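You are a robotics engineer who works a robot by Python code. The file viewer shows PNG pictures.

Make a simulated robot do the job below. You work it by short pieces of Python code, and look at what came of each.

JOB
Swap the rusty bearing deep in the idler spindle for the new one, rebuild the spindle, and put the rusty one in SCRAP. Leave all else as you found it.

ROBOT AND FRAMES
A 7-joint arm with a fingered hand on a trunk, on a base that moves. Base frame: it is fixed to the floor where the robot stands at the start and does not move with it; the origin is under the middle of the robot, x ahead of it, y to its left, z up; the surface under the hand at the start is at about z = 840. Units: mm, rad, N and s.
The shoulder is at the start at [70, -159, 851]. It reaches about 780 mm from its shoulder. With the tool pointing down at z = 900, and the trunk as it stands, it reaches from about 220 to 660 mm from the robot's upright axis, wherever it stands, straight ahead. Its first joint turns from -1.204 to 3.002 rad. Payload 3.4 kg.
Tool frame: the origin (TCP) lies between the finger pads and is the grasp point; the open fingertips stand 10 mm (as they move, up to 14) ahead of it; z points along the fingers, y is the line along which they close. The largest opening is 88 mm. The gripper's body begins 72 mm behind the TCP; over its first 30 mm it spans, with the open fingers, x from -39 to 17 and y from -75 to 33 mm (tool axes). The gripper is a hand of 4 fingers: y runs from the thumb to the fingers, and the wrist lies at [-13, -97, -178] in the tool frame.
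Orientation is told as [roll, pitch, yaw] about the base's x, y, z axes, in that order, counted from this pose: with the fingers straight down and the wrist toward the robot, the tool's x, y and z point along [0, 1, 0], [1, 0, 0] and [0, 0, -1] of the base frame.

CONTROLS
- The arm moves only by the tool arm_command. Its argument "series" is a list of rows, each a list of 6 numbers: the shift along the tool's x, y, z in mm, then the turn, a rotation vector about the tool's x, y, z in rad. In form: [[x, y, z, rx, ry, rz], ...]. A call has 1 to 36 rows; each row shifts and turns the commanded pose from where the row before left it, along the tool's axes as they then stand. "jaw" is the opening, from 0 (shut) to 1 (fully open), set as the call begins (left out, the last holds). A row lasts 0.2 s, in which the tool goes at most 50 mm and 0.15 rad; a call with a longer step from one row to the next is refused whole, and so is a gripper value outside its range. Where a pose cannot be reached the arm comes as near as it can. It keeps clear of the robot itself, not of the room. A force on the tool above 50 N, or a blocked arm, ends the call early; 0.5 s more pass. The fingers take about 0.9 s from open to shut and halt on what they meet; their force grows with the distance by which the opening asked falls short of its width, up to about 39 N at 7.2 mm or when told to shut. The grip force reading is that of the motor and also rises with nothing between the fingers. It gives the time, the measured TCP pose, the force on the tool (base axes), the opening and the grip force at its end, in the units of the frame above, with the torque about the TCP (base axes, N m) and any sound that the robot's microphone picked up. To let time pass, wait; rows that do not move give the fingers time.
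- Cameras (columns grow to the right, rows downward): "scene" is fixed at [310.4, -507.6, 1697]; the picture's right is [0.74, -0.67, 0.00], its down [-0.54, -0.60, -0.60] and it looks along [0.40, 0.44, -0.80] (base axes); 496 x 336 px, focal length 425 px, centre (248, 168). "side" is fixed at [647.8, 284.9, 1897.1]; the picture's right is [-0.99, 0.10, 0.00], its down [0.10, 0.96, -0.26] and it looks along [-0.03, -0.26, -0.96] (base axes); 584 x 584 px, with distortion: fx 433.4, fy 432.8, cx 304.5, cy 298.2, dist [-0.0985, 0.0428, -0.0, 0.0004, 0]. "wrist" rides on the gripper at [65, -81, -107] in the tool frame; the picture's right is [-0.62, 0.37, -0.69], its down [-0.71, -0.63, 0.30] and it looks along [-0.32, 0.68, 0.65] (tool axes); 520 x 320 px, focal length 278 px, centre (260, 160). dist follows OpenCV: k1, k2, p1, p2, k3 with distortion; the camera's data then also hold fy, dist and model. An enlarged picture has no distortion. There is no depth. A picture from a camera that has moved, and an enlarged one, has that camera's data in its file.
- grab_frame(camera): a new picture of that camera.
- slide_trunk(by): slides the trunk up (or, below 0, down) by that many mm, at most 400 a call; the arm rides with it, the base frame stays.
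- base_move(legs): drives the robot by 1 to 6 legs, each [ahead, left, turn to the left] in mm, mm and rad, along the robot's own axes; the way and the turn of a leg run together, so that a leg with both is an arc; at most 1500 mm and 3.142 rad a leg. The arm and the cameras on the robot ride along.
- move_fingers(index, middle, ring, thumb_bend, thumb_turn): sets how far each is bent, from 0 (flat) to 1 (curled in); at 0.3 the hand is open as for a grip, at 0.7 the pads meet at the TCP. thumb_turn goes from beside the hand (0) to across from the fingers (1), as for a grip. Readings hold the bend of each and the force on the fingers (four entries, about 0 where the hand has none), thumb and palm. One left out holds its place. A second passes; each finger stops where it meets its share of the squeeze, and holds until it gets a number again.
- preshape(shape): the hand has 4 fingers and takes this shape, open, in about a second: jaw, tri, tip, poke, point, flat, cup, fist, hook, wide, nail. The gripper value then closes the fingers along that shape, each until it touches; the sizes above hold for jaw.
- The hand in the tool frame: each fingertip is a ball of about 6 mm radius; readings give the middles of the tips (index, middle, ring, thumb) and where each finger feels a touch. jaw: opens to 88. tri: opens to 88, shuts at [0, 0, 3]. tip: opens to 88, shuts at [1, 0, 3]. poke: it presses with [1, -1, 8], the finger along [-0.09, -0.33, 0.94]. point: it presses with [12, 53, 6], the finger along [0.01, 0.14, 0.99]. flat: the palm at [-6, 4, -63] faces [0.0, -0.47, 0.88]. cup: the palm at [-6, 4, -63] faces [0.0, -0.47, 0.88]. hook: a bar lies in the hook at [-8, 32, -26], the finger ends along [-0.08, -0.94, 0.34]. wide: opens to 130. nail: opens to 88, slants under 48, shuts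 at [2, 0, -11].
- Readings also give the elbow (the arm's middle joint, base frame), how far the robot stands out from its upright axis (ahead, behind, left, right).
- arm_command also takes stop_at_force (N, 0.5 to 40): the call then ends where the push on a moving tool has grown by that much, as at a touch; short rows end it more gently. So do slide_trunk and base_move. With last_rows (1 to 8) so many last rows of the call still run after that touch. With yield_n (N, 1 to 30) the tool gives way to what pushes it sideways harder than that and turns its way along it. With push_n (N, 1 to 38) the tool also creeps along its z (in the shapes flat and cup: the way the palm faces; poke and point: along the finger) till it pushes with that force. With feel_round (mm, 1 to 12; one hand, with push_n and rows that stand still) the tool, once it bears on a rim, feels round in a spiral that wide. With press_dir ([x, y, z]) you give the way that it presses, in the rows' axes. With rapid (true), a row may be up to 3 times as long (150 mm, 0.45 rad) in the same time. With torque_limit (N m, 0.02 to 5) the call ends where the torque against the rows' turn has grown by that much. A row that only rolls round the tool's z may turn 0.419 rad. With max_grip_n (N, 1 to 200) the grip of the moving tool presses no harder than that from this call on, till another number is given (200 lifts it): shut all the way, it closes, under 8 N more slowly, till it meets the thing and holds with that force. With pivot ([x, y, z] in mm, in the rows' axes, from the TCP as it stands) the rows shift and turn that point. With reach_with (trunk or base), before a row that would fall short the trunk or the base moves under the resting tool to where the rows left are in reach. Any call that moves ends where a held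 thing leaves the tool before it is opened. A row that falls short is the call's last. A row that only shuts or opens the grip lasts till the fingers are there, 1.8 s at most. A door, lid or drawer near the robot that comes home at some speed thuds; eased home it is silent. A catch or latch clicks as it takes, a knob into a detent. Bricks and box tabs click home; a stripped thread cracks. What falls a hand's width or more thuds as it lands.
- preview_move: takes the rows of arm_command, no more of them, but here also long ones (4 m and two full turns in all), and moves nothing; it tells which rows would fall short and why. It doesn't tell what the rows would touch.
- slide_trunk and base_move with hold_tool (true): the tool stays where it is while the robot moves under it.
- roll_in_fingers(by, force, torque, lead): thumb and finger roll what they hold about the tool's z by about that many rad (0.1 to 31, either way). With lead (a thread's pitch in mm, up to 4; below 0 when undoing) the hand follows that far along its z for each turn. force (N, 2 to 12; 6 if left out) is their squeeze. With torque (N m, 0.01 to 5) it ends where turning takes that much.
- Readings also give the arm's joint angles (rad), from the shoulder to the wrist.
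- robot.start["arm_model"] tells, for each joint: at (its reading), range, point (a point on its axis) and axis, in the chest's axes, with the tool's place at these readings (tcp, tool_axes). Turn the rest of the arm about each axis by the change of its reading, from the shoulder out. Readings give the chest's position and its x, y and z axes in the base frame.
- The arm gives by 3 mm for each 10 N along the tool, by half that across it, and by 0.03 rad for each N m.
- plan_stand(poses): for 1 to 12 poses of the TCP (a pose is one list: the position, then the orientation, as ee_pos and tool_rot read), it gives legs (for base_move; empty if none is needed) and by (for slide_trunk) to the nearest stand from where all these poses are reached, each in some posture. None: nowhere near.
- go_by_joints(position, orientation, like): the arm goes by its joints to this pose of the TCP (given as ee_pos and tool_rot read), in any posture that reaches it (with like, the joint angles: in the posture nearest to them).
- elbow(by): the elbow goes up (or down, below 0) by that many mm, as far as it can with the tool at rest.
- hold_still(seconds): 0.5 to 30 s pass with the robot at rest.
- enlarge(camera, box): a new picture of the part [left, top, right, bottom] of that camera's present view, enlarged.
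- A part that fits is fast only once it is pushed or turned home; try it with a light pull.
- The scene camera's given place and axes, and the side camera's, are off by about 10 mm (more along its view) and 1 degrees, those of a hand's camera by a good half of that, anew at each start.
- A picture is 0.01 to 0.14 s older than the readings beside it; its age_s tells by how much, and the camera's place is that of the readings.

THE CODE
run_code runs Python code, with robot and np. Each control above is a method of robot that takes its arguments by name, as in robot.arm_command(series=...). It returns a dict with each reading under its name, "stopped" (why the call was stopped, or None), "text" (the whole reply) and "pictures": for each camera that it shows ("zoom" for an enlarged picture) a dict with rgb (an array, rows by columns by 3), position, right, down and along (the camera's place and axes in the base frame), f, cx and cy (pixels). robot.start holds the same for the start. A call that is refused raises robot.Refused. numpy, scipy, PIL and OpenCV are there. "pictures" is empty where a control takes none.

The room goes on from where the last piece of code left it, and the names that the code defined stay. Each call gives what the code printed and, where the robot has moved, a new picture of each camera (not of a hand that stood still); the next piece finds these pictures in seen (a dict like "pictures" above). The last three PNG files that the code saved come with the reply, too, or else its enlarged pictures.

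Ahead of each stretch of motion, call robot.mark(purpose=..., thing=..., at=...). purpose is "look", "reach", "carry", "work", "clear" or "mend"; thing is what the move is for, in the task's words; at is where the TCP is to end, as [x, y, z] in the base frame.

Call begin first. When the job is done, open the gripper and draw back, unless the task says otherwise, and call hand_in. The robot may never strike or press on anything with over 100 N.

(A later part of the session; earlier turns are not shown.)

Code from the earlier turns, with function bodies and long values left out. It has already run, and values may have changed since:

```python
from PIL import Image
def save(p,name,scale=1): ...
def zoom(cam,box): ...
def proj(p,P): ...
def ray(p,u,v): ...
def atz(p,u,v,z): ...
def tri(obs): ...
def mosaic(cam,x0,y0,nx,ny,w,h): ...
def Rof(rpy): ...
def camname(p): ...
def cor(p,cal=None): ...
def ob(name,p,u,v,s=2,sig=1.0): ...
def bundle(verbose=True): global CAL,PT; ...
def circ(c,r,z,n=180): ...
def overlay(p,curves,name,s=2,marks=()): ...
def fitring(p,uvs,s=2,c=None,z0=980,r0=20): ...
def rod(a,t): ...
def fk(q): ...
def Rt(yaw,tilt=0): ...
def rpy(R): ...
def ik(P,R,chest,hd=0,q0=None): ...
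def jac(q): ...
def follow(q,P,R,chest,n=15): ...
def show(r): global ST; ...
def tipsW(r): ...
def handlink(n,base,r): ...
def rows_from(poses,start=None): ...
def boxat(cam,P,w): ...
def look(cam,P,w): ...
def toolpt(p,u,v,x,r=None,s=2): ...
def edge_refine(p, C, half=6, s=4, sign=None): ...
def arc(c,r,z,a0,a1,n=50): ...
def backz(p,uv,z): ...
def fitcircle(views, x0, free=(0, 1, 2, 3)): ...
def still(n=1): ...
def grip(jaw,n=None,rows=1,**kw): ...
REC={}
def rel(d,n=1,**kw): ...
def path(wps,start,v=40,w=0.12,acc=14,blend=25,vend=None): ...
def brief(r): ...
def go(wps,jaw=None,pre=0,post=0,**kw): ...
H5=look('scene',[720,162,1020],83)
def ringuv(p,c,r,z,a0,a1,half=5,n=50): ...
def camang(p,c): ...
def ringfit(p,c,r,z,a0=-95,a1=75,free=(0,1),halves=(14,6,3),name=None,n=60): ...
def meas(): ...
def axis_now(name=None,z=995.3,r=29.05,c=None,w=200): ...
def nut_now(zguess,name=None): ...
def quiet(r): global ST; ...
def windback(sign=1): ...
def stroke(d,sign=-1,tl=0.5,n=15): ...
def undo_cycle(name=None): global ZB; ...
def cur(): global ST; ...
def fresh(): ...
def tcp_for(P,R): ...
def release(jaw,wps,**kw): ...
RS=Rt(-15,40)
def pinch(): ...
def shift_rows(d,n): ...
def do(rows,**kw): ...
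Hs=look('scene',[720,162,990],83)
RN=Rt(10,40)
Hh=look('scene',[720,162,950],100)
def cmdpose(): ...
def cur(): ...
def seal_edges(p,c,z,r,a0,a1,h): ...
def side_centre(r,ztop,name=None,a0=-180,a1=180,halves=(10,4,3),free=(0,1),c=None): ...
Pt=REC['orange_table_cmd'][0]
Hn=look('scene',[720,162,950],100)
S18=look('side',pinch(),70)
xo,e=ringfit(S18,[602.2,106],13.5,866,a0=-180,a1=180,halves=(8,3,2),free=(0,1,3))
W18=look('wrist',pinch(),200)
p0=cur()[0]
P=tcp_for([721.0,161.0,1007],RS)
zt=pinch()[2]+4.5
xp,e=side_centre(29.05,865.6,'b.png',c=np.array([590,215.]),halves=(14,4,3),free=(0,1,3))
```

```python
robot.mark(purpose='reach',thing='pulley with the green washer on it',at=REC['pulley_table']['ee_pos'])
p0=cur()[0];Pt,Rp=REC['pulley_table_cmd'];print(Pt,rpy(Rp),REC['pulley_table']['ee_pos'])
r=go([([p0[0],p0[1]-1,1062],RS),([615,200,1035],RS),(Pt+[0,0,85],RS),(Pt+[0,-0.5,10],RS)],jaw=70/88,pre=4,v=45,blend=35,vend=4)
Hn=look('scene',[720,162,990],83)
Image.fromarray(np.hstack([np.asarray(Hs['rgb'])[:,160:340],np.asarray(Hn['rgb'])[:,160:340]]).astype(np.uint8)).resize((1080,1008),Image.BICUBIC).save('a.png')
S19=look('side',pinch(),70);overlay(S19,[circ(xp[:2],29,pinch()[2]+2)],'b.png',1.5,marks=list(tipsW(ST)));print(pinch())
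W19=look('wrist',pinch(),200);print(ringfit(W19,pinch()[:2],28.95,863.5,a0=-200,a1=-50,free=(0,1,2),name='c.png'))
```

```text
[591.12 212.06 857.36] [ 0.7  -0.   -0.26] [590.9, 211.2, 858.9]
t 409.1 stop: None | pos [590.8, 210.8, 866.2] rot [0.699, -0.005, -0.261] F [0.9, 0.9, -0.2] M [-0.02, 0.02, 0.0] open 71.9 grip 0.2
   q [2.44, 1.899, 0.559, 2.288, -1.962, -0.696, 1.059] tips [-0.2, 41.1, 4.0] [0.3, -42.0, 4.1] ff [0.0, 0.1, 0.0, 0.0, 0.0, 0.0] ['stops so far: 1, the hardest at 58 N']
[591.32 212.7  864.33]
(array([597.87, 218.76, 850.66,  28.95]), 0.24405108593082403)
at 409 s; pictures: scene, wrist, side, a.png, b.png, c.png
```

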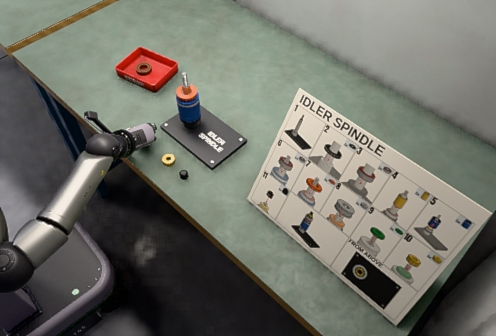

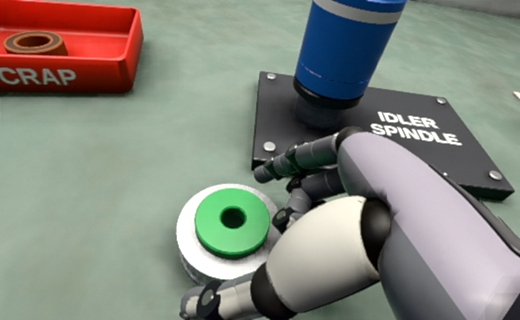

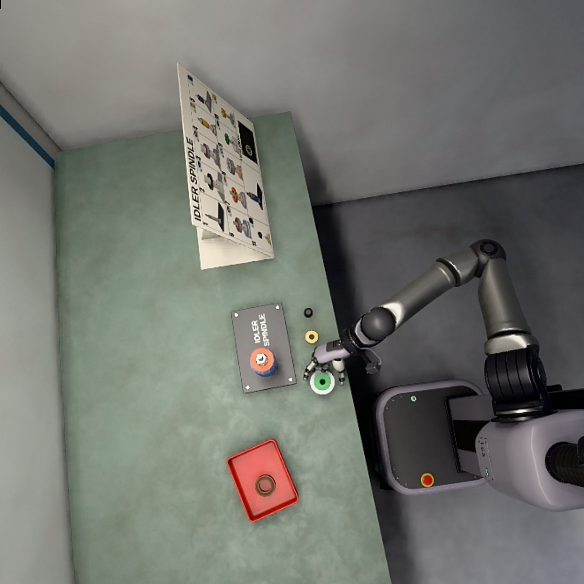

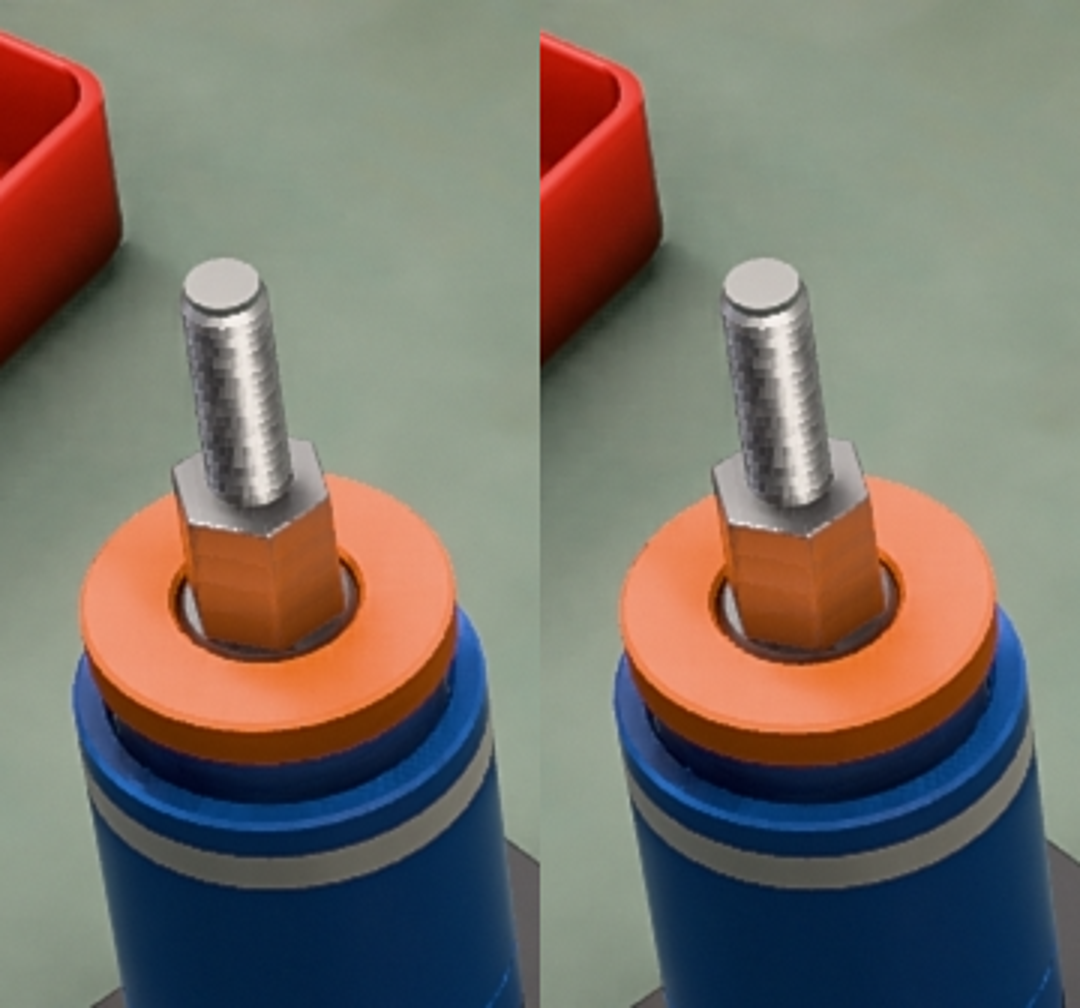

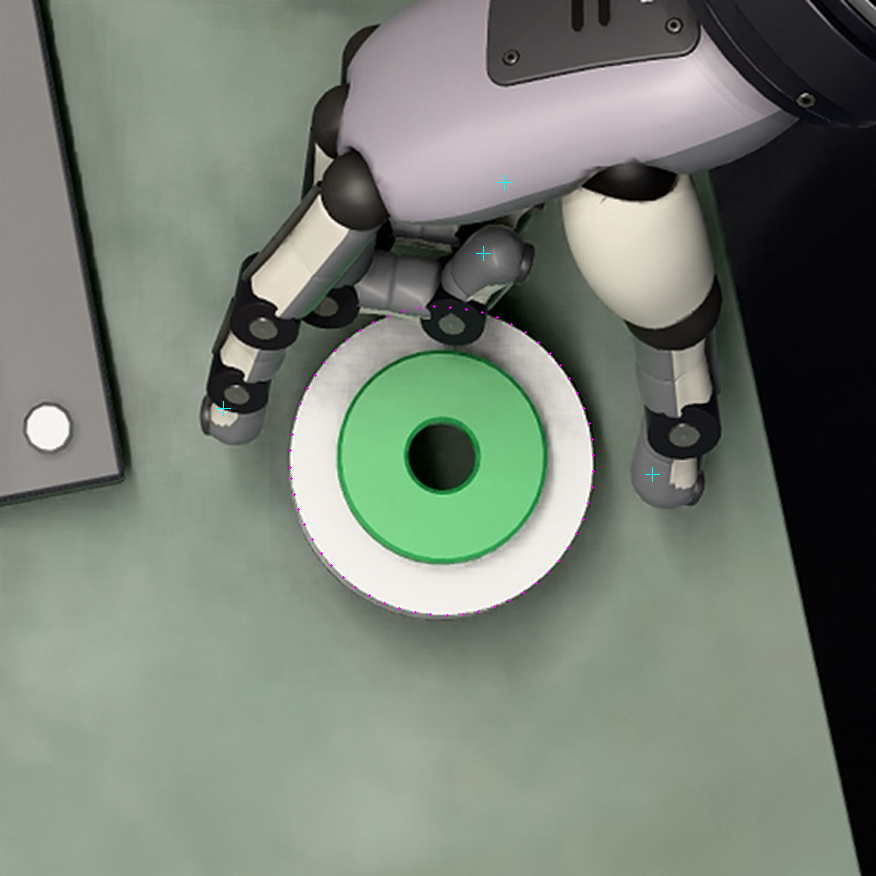

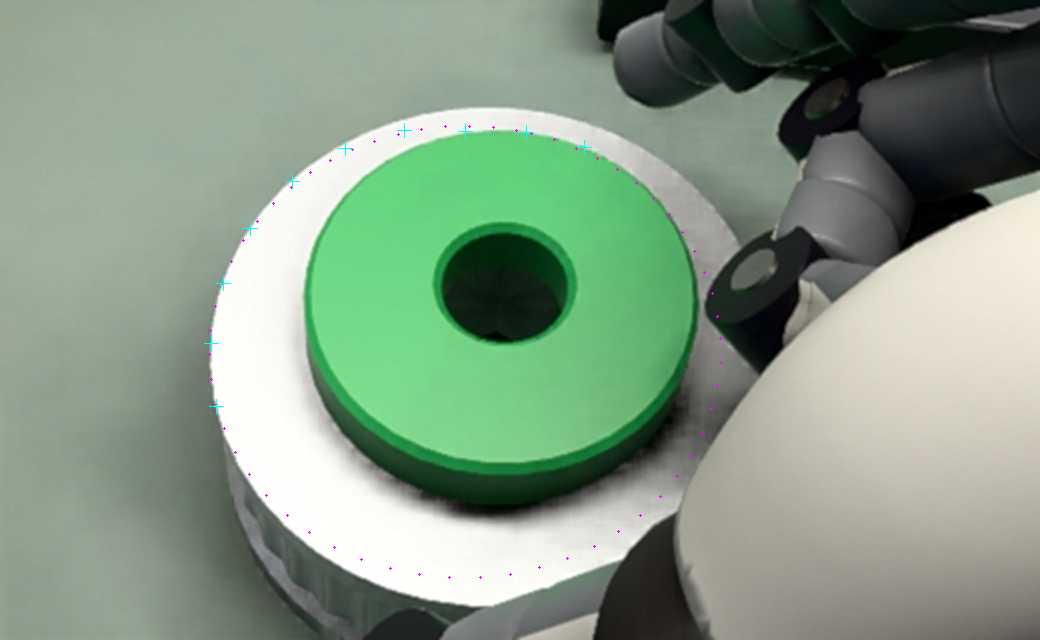

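```python
d=np.array([1.5,2.0,-6.8])
r=do([r_ for f in(.4,.4,.2) for r_ in shift_rows(d*f,1)]);print(pinch())
S19=look('side',pinch(),70);overlay(S19,[circ(xp[:2],29,pinch()[2]+2)],'b.png',1.5,marks=list(tipsW(ST)))
Ha=look('wrist',pinch()+[0,25,-2],70)
r=grip(0,20)
Hb_=look('wrist',pinch()+[0,25,-2],70)
save(look('wrist',pinch(),200),'a.png',2)
Image.fromarray(np.hstack([Ha['rgb'],Hb_['rgb']]).astype(np.uint8)).save('c.png')
```

```text
t 410.0 stop: None | pos [592.1, 214.0, 861.0] rot [0.699, -0.005, -0.261] F [-0.4, 0.0, -0.2] M [0.02, 0.0, 0.02] open 71.9 grip 0.1
   q [2.445, 1.881, 0.524, 2.283, -1.99, -0.668, 1.086] tips [-0.2, 41.1, 4.0] [0.3, -42.0, 4.1] ff [0.1, 0.1, 0.1, 0.1, 0.0, 0.1] ['stops so far: 1, the hardest at 58 N']
[592.62 215.9  859.13]
t 411.9 stop: None | pos [592.0, 214.2, 861.0] rot [0.699, -0.007, -0.261] F [-0.2, 1.8, -0.5] M [-0.03, 0.04, 0.02] open 47.7 grip 20.3
   tips [[-1.0, 31.2, 3.2], [-7.3, -3.1, -44.8], [-21.2, -6.1, -50.9], [-1.1, -31.9, 2.8]] ff [19.5, 0.0, 0.1, 0.0, 19.8, 0.0] ['mean force: [-0.1, 0.08, -0.12]', 'touch: [[-0.2, 27.6, 3.1], -, -, [-0.2, -28.4, 3.8]]', "joints allow a turn about the tool's z of: [4.014, -0.175]", 'stops so far: 1, the hardest at 58 N']
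at 412 s; pictures: scene, wrist, side, b.png, a.png, c.png
```

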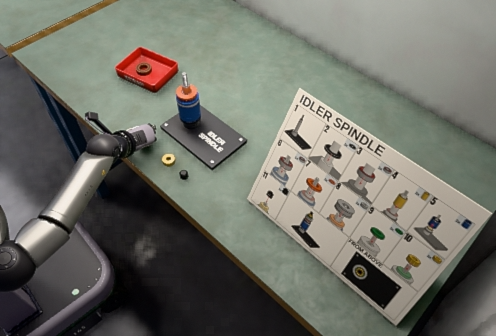

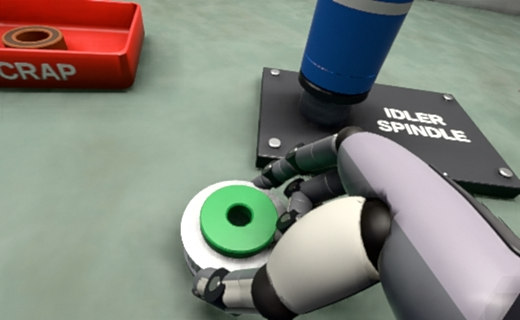

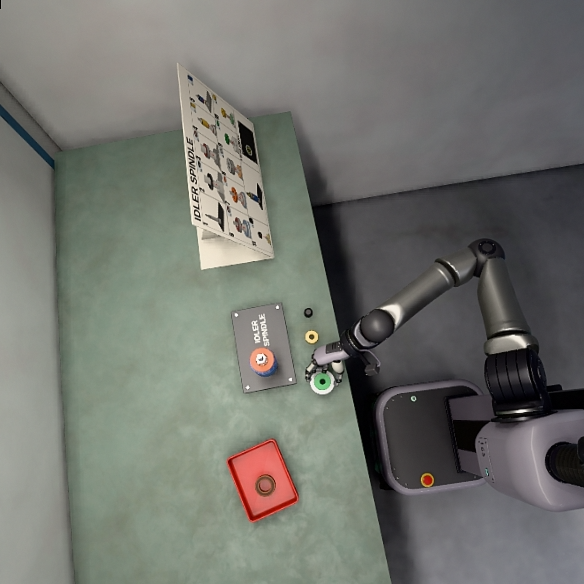

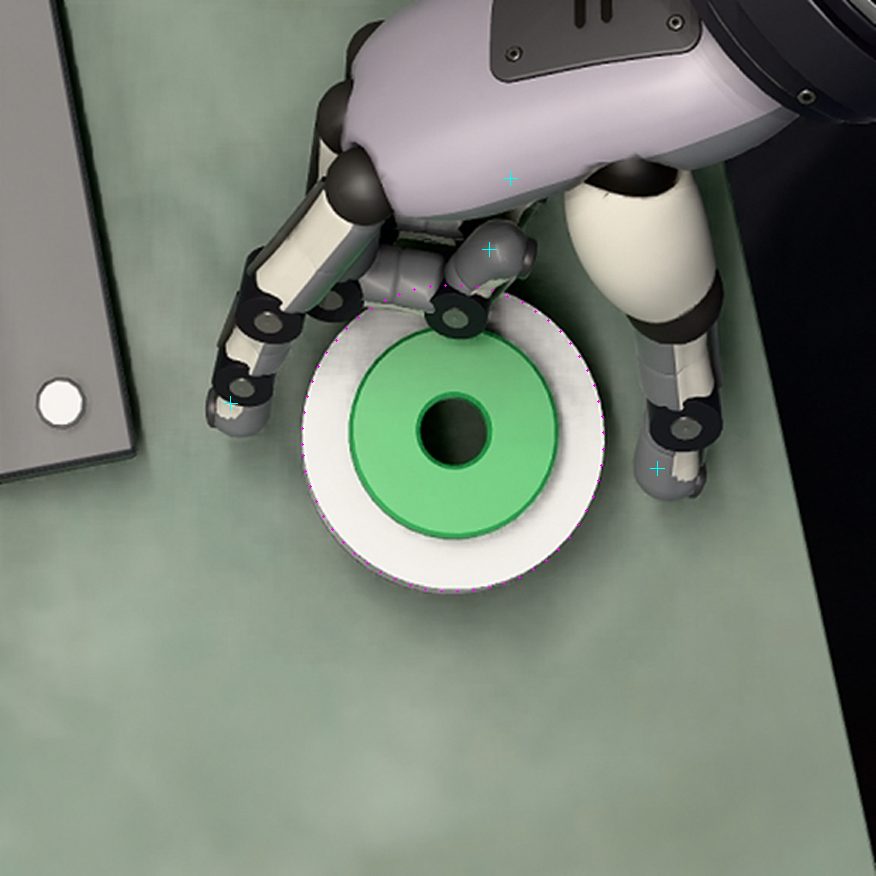

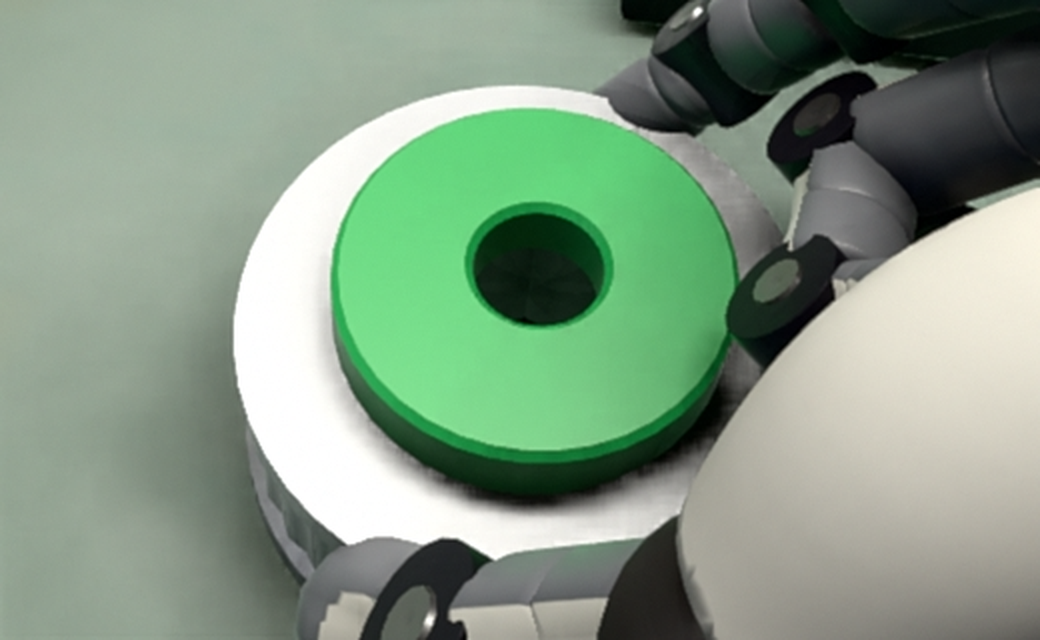

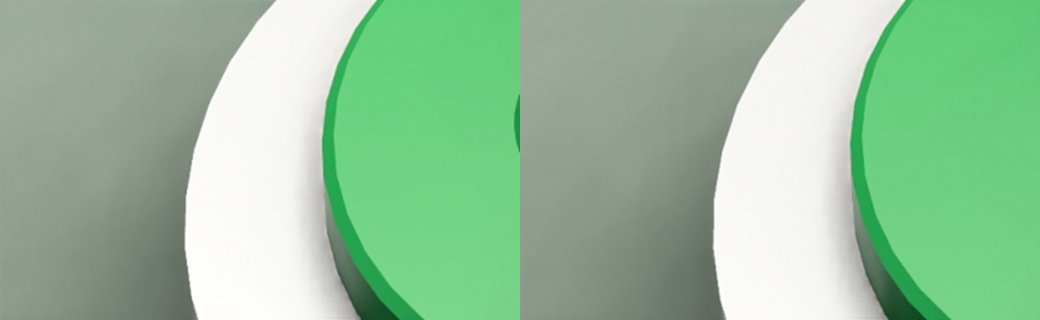

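```python
robot.mark(purpose='carry',thing='pulley with the green washer onto the shaft',at=REC['pulley_shaft']['ee_pos'])
p0=cur()[0];P=tcp_for([721.0,162.0,1031],RS)
r=go([(p0+[0,0,90],RS),([625,202,1065],RS),(P+[0,0,50],RS),(P,RS)],v=34,acc=8,blend=26,vend=4)
zt=pinch()[2]+5.3
print(side_centre(28.95,zt,None,halves=(10,3,2)),side_centre(20,zt+6.7,'b.png',halves=(10,3,2)),pinch())
save(look('wrist',pinch(),200),'a.png',2)
```

```text
t 415.4 stop: None | pos [721.3, 159.6, 1031.2] rot [0.699, 0.003, -0.262] F [-0.4, 0.9, -2.4] M [0.03, 0.02, 0.0] open 47.3 grip 19.9
   q [2.381, 1.279, 0.902, 1.649, -1.19, -0.77, 0.75] tips [-1.0, 31.2, 3.2] [-2.1, -32.3, 3.2] ff [19.8, 0.1, 0.0, 0.0, 20.1, 0.0] ['touch: [[-1.1, 28.1, 3.2], -, -, [-1.8, -28.4, 3.0]]', 'stops so far: 1, the hardest at 58 N']
(array([ 719.91,  161.2 , 1034.63,   28.95]), 0.04556304312967718) (array([ 720.06,  161.66, 1041.33,   20.  ]), 0.1722500068605033) [ 721.8   161.5  1029.33]
at 415 s; pictures: scene, wrist, side, b.png, a.png
```

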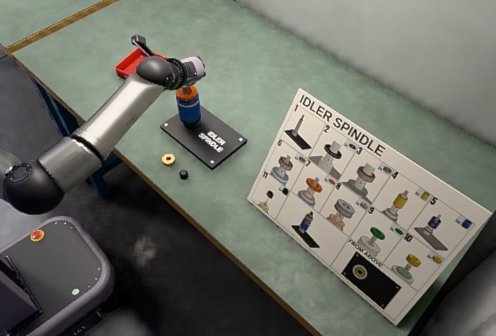

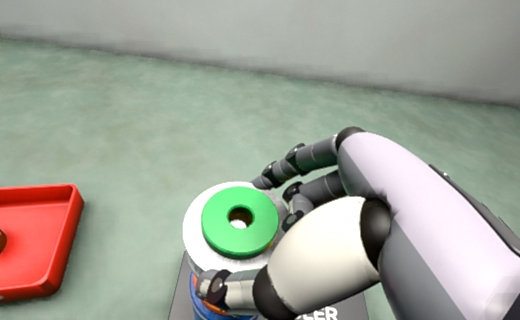

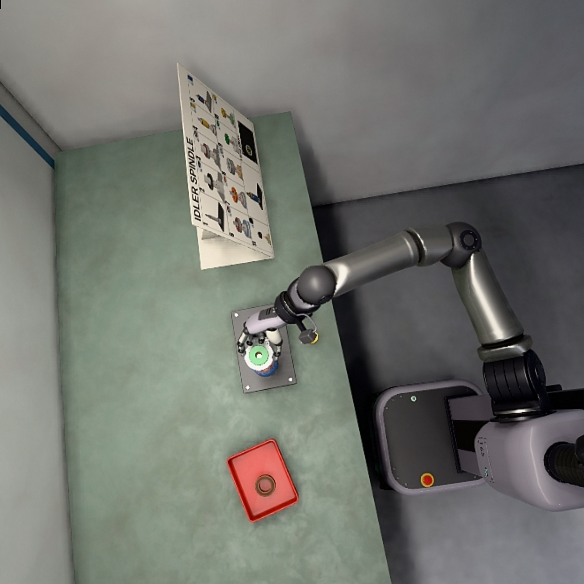

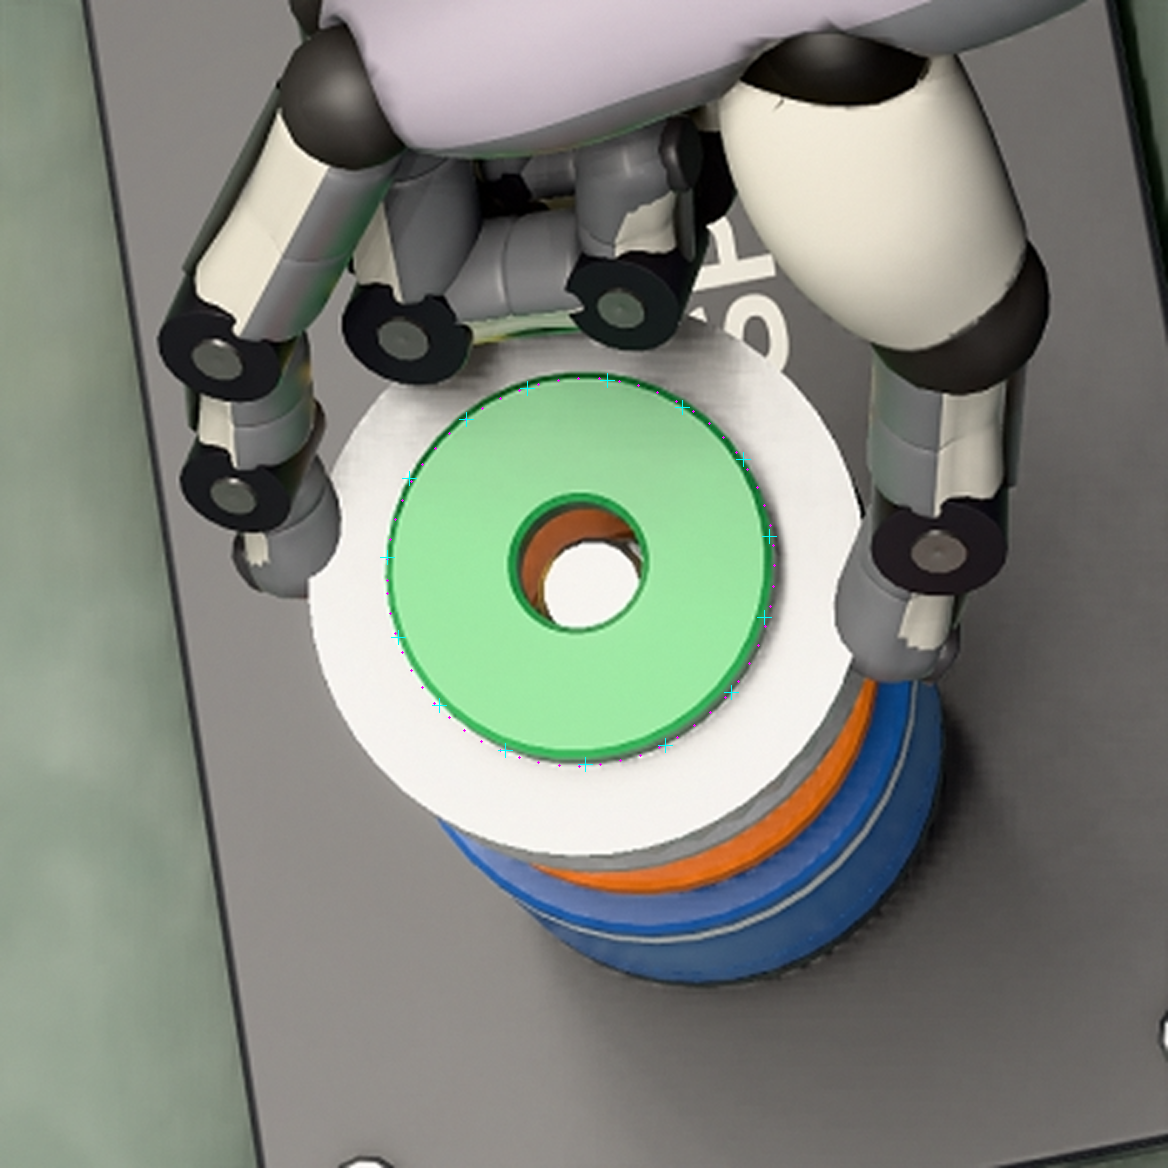

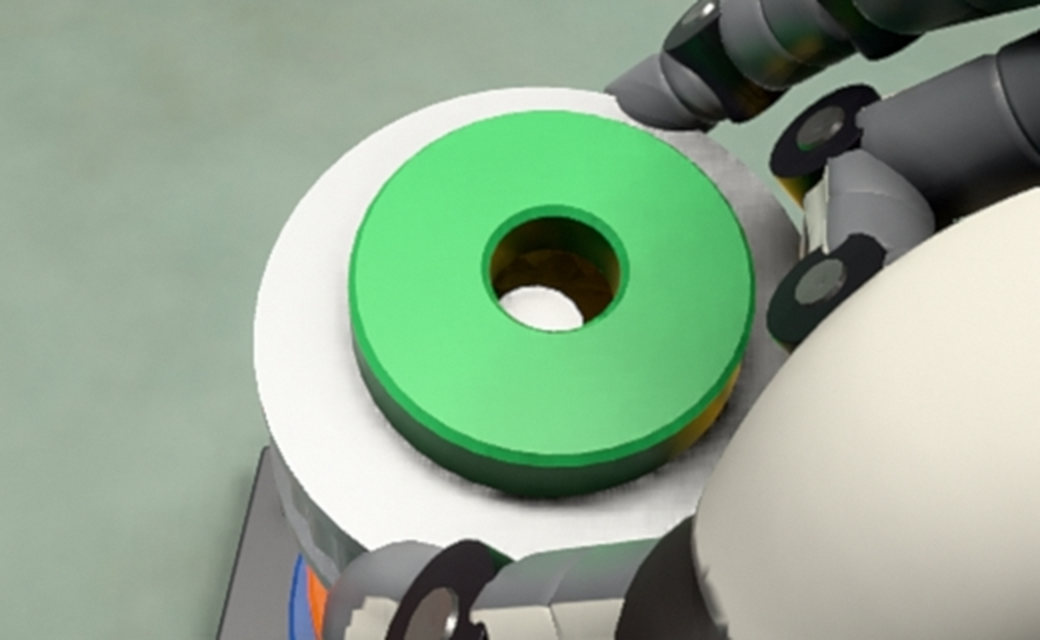

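```python
r=do(shift_rows([0.1,1.1,-1.5],1)+shift_rows([0,0,-13.5],6),stop_at_force=5)
zt=pinch()[2]+5.3
print(side_centre(28.95,zt,'b.png',halves=(10,3,2)),pinch())
save(look('wrist',pinch(),200),'a.png',2)
```

```text
t 417.3 stop: None | pos [722.3, 161.4, 1018.0] rot [0.699, 0.004, -0.262] F [-0.8, -0.3, -2.1] M [0.02, 0.0, 0.05] open 47.3 grip 20.9
   q [2.365, 1.288, 0.883, 1.669, -1.204, -0.733, 0.752] tips [-1.0, 31.2, 3.2] [-0.5, -31.6, 3.4] ff [19.6, 0.1, 0.1, 0.0, 19.6, 0.0] ['touch: [[-1.1, 28.0, 3.6], -, -, [-0.8, -29.1, 2.9]]', 'stops so far: 1, the hardest at 58 N']
(array([ 719.81,  163.25, 1021.43,   28.95]), 0.06052279625749435) [ 722.8   163.3  1016.13]
at 417 s; pictures: scene, wrist, side, b.png, a.png
```

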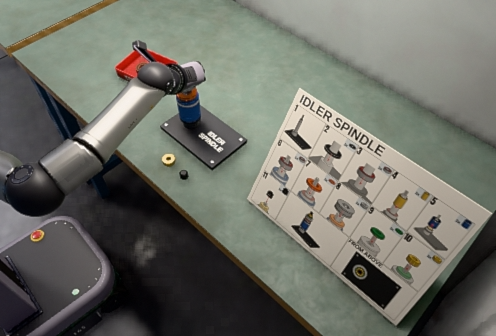

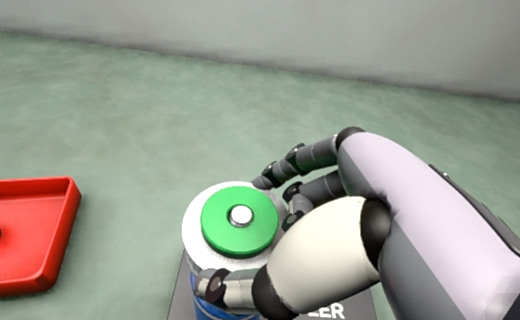

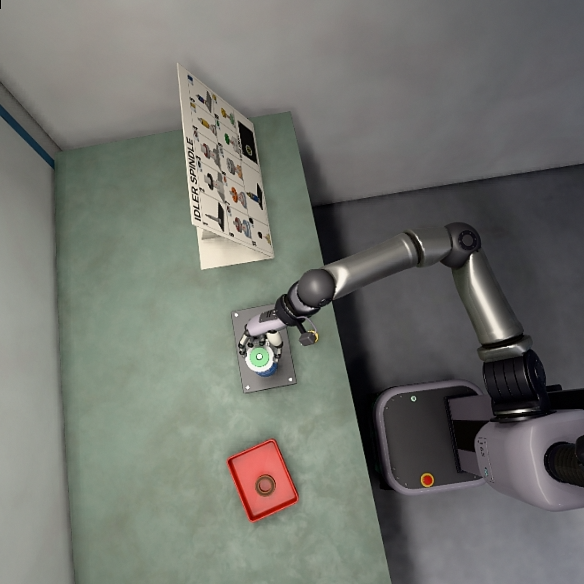

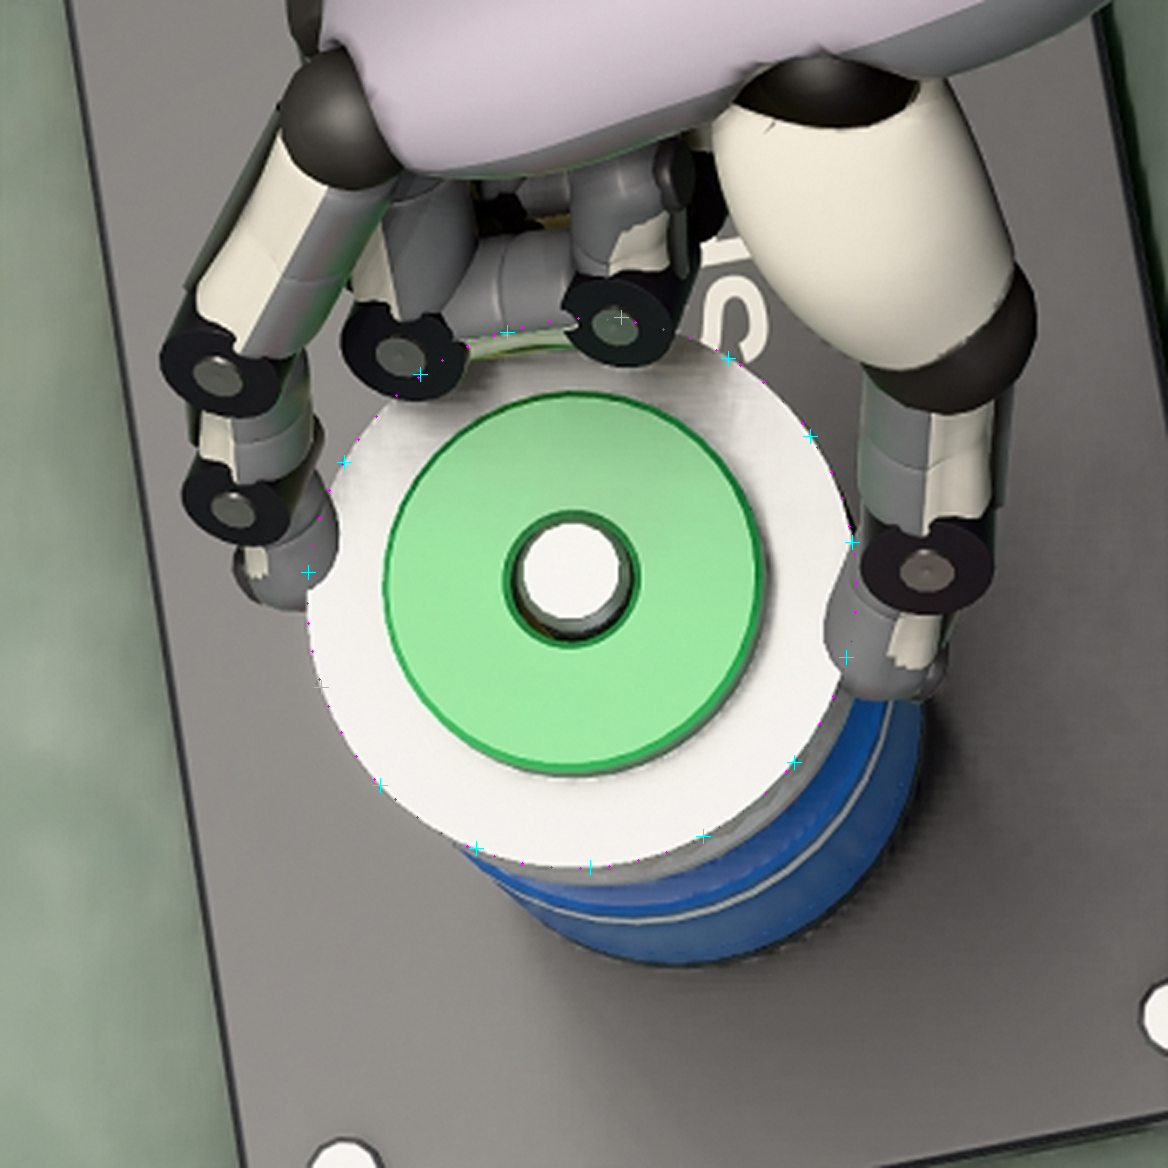

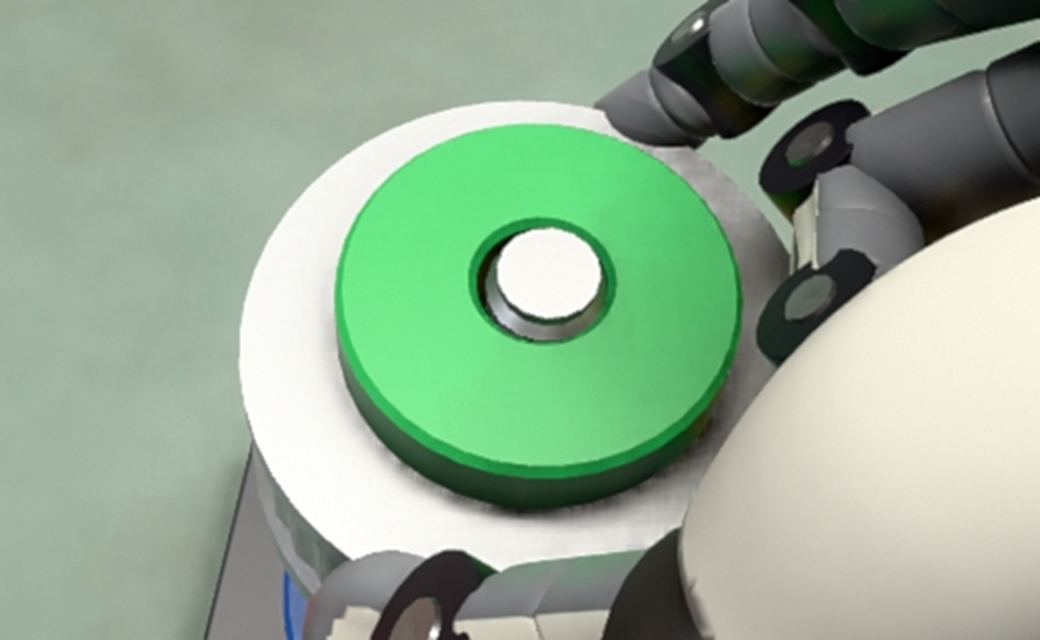

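```python
r=do(shift_rows([0.1,-0.8,-2],1)+shift_rows([0,0,-31],13),stop_at_force=6)
zt=pinch()[2]+5.3
print(side_centre(28.95,zt,'b.png',halves=(10,3,2)),pinch())
save(look('wrist',pinch(),200),'a.png',2)
```

```text
t 420.6 stop: stopped in row 14: the force on the tool changed by as much as was asked; the commanded pose now lies on the row's line, as far along as the tool got | pos [721.1, 160.3, 993.6] rot [0.701, 0.003, -0.262] F [0.0, -0.6, 2.1] M [-0.04, -0.06, 0.01] open 47.3 grip 19.6
   q [2.332, 1.302, 0.852, 1.686, -1.215, -0.67, 0.738] tips [-0.1, 30.5, 3.5] [-0.5, -31.6, 3.4] ff [19.8, 0.0, 0.0, 0.0, 19.8, 0.0] ['touch: [[0.1, 28.6, 2.7], -, -, [-1.2, -28.9, 2.7]]', 'stops so far: 1, the hardest at 58 N']
(array([719.71, 162.25, 997.03,  28.95]), 0.05409599990201741) [721.61 162.2  991.73]
at 421 s; pictures: scene, wrist, side, b.png, a.png
```

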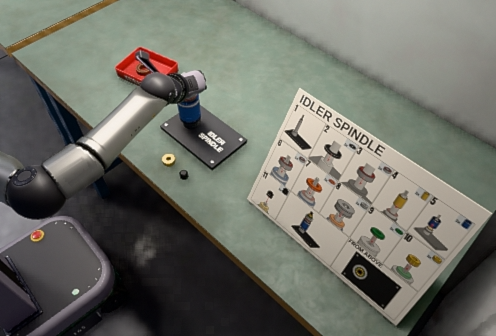

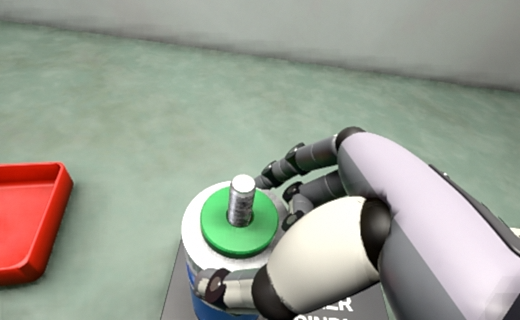

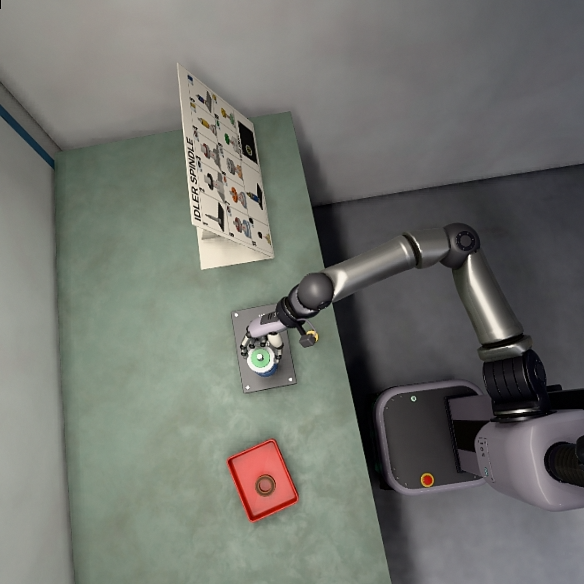

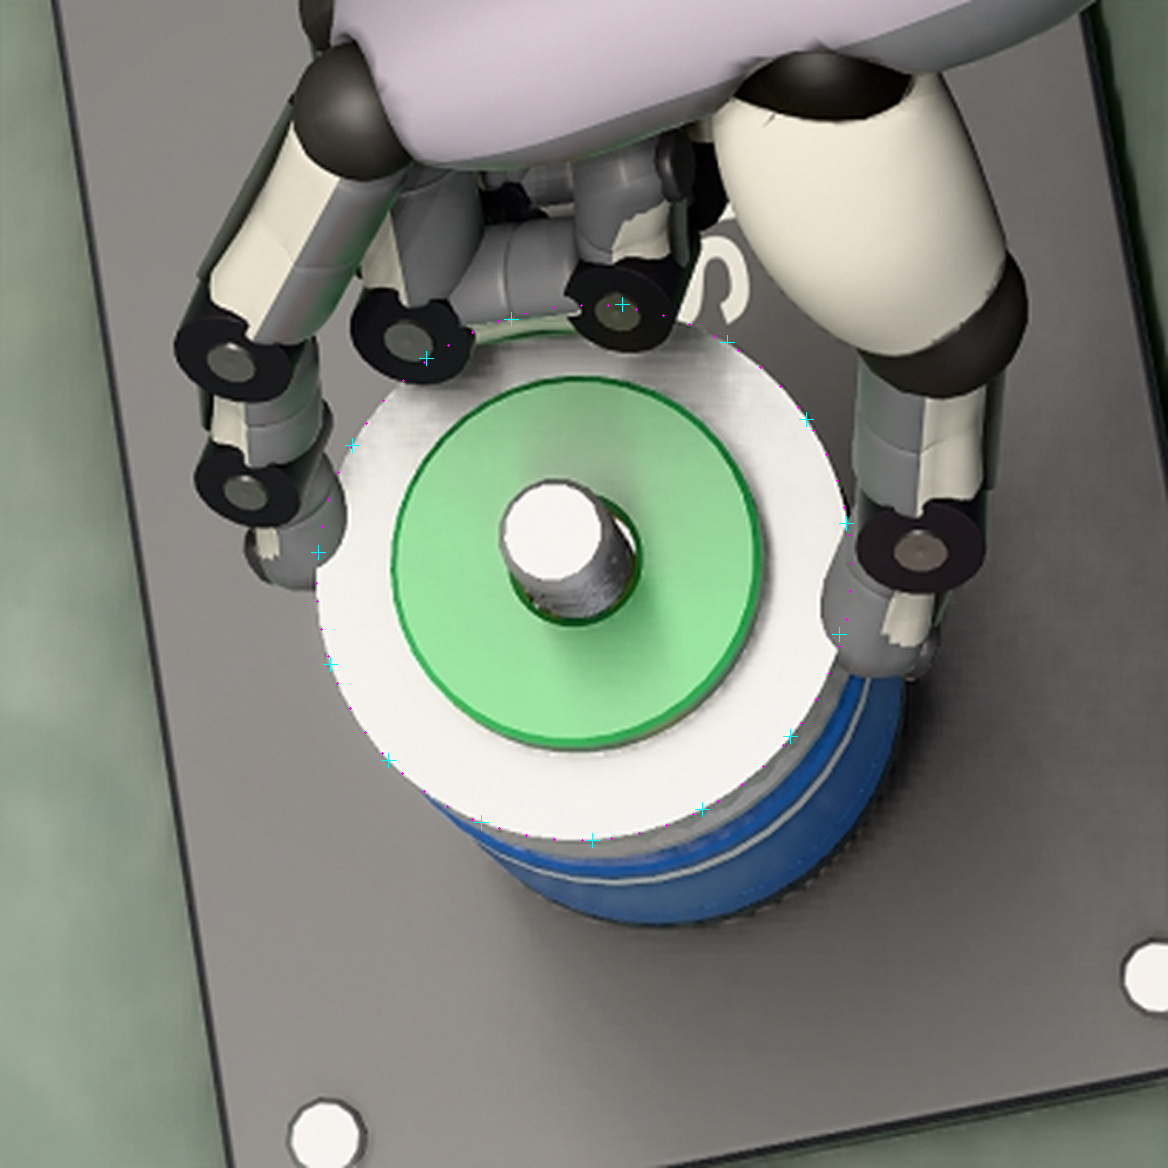

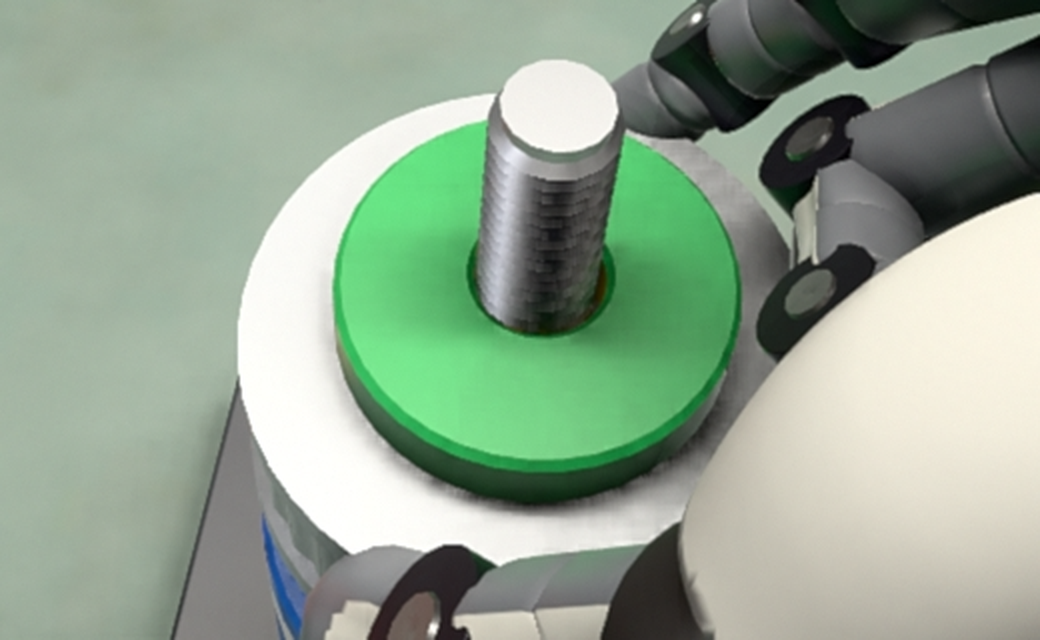

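```python
robot.mark(purpose='reach',thing='yellow knurled nut',at=REC['nut_table']['ee_pos'])
p0=cur()[0];Pt=np.array([604.3,105.0,854.0])
r=go([([p0[0],p0[1]-2,1066],RS),([625,112,1040],Rt(-6,18)),(Pt+[0,0,95],Rt(0)),(Pt+[0,0,16],Rt(0))],jaw=66/88,pre=4,v=45,w=0.14,blend=35,vend=5)
Hn=look('scene',[720,162,1020],83)
Image.fromarray(np.hstack([np.asarray(H5['rgb'])[100:,160:340],np.asarray(Hn['rgb'])[100:,160:340]]).astype(np.uint8)).resize((1080,708),Image.BICUBIC).save('a.png')
W20=look('wrist',[604,105,855],160);save(W20,'b.png',2);print(pinch())
```

```text
t 425.1 stop: None | pos [603.2, 106.0, 870.3] rot [0.003, -0.003, 0.002] F [-0.5, -0.4, 0.1] M [-0.02, 0.01, -0.02] open 68.0 grip 0.0
   q [2.473, 1.698, 0.672, 2.119, -1.972, -1.049, 0.541] tips [-0.2, 38.9, 4.7] [0.6, -39.4, 3.6] ff [0.1, 0.1, 0.1, 0.0, 0.0, 0.1] ['stops so far: 1, the hardest at 58 N']
[603.21 106.31 867.6 ]
at 425 s; pictures: scene, wrist, side, a.png, b.png
```

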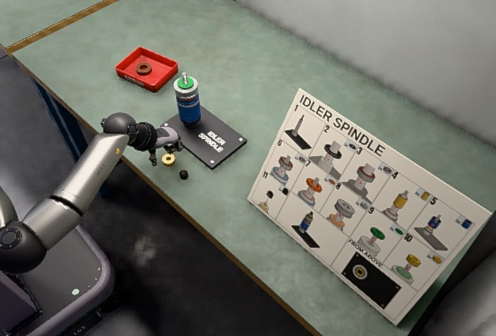

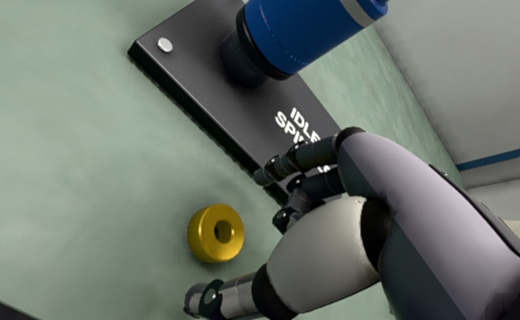

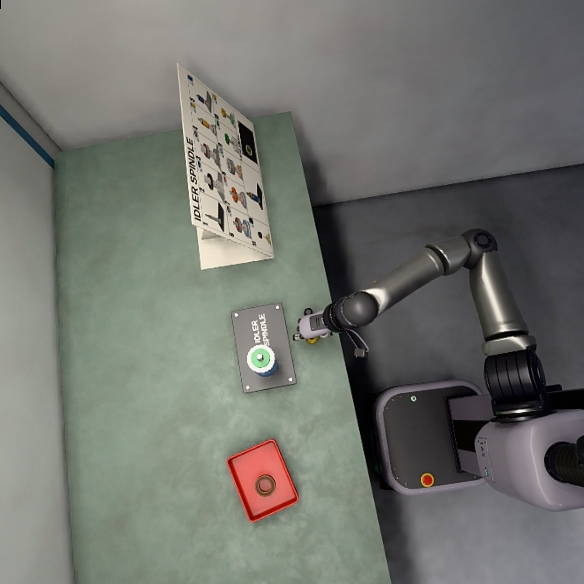

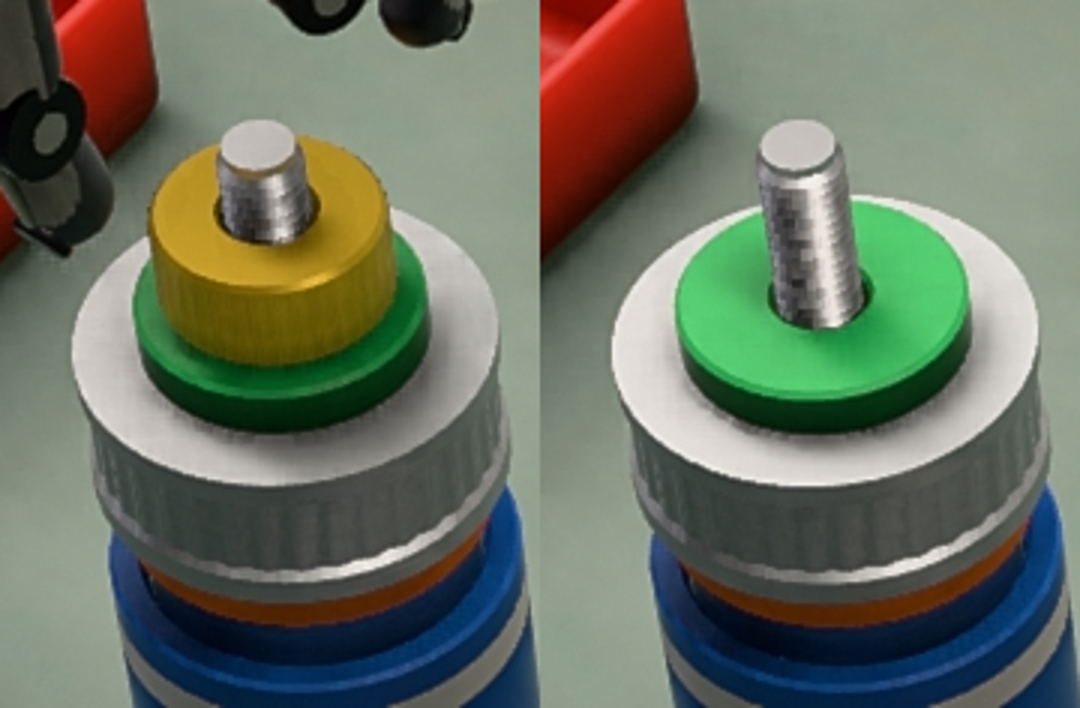

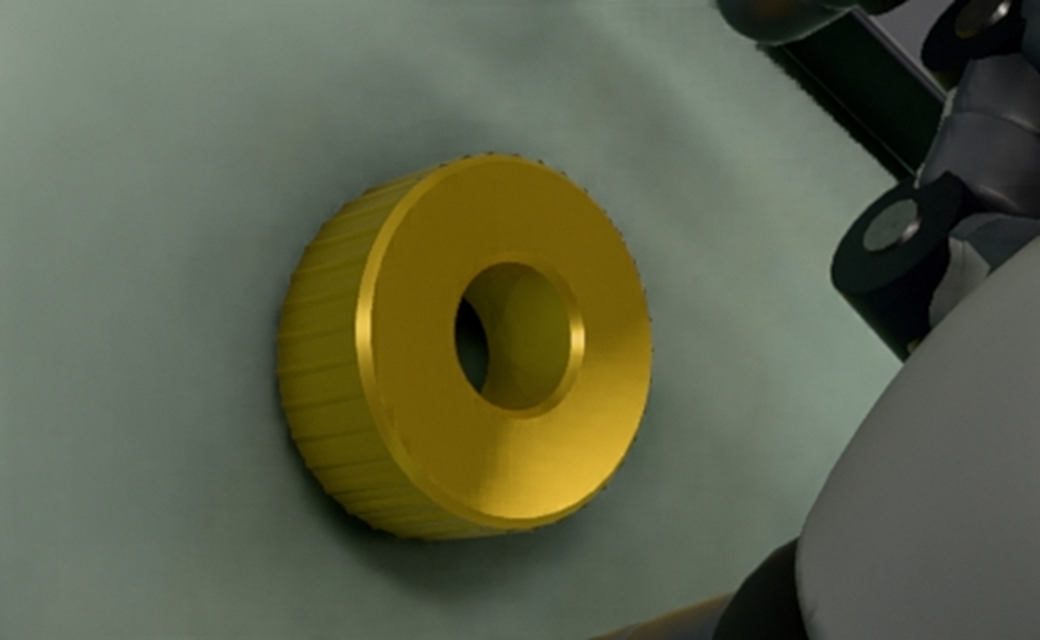

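```python
uv=np.array([(356,320),(497,153),(651,330),(520,530),(400,205),(590,195),(615,472),(400,462)])/2
print(fitcircle([(W20,uv)],[604,105,856,16],(0,1,2)))
xn,e=fitcircle([(W20,uv)],[604,105,855.8,16],(0,1));print(xn,e)
PIN3=np.array([0.5,0.3,2.7])
p,R=meas();d=np.r_[xn[:2],851.3]-(p+R@PIN3);print(d)
r=do([r_ for f in(.25,.35,.25,.15) for r_ in shift_rows(d*f,1)],jaw=44/88)
save(look('wrist',pinch(),160),'a.png',2)
r=grip(0,15)
W21=look('wrist',pinch(),160);save(W21,'b.png',2)
```

```text
(array([602.76, 104.42, 854.88,  16.  ]), 0.11314690554261198)
[602.2 104.9 855.8  16. ] 0.09539654374118633
[ -1.31  -1.61 -16.3 ]
t 426.5 stop: None | pos [602.8, 102.2, 854.4] rot [0.003, -0.003, 0.002] F [0.4, 1.1, 0.9] M [-0.02, -0.01, -0.02] open 40.1 grip 0.0
   q [2.45, 1.709, 0.642, 2.115, -2.007, -1.005, 0.548] tips [0.5, 25.7, 3.1] [-0.2, -26.6, 1.6] ff [0.0, 0.0, 0.0, 0.0, 0.0, 0.0] ['stops so far: 1, the hardest at 58 N']
t 428.2 stop: None | pos [602.8, 102.1, 854.4] rot [0.003, -0.003, 0.002] F [0.5, -0.1, -0.1] M [-0.01, -0.01, 0.03] open 25.5 grip 14.9
   tips [[0.9, 18.7, 2.9], [-6.4, -2.7, -46.2], [-20.9, -5.5, -51.4], [-0.7, -19.2, 1.9]] ff [14.6, 0.1, 0.0, 0.1, 14.7, 0.0] ['mean force: [0.01, -0.43, -0.04]', 'touch: [[1.4, 16.3, 2.1], -, -, [0.1, -16.0, 2.1]]', "joints allow a turn about the tool's z of: [4.014, -3.316]", 'stops so far: 1, the hardest at 58 N']
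at 428 s; pictures: scene, wrist, side, a.png, b.png
```

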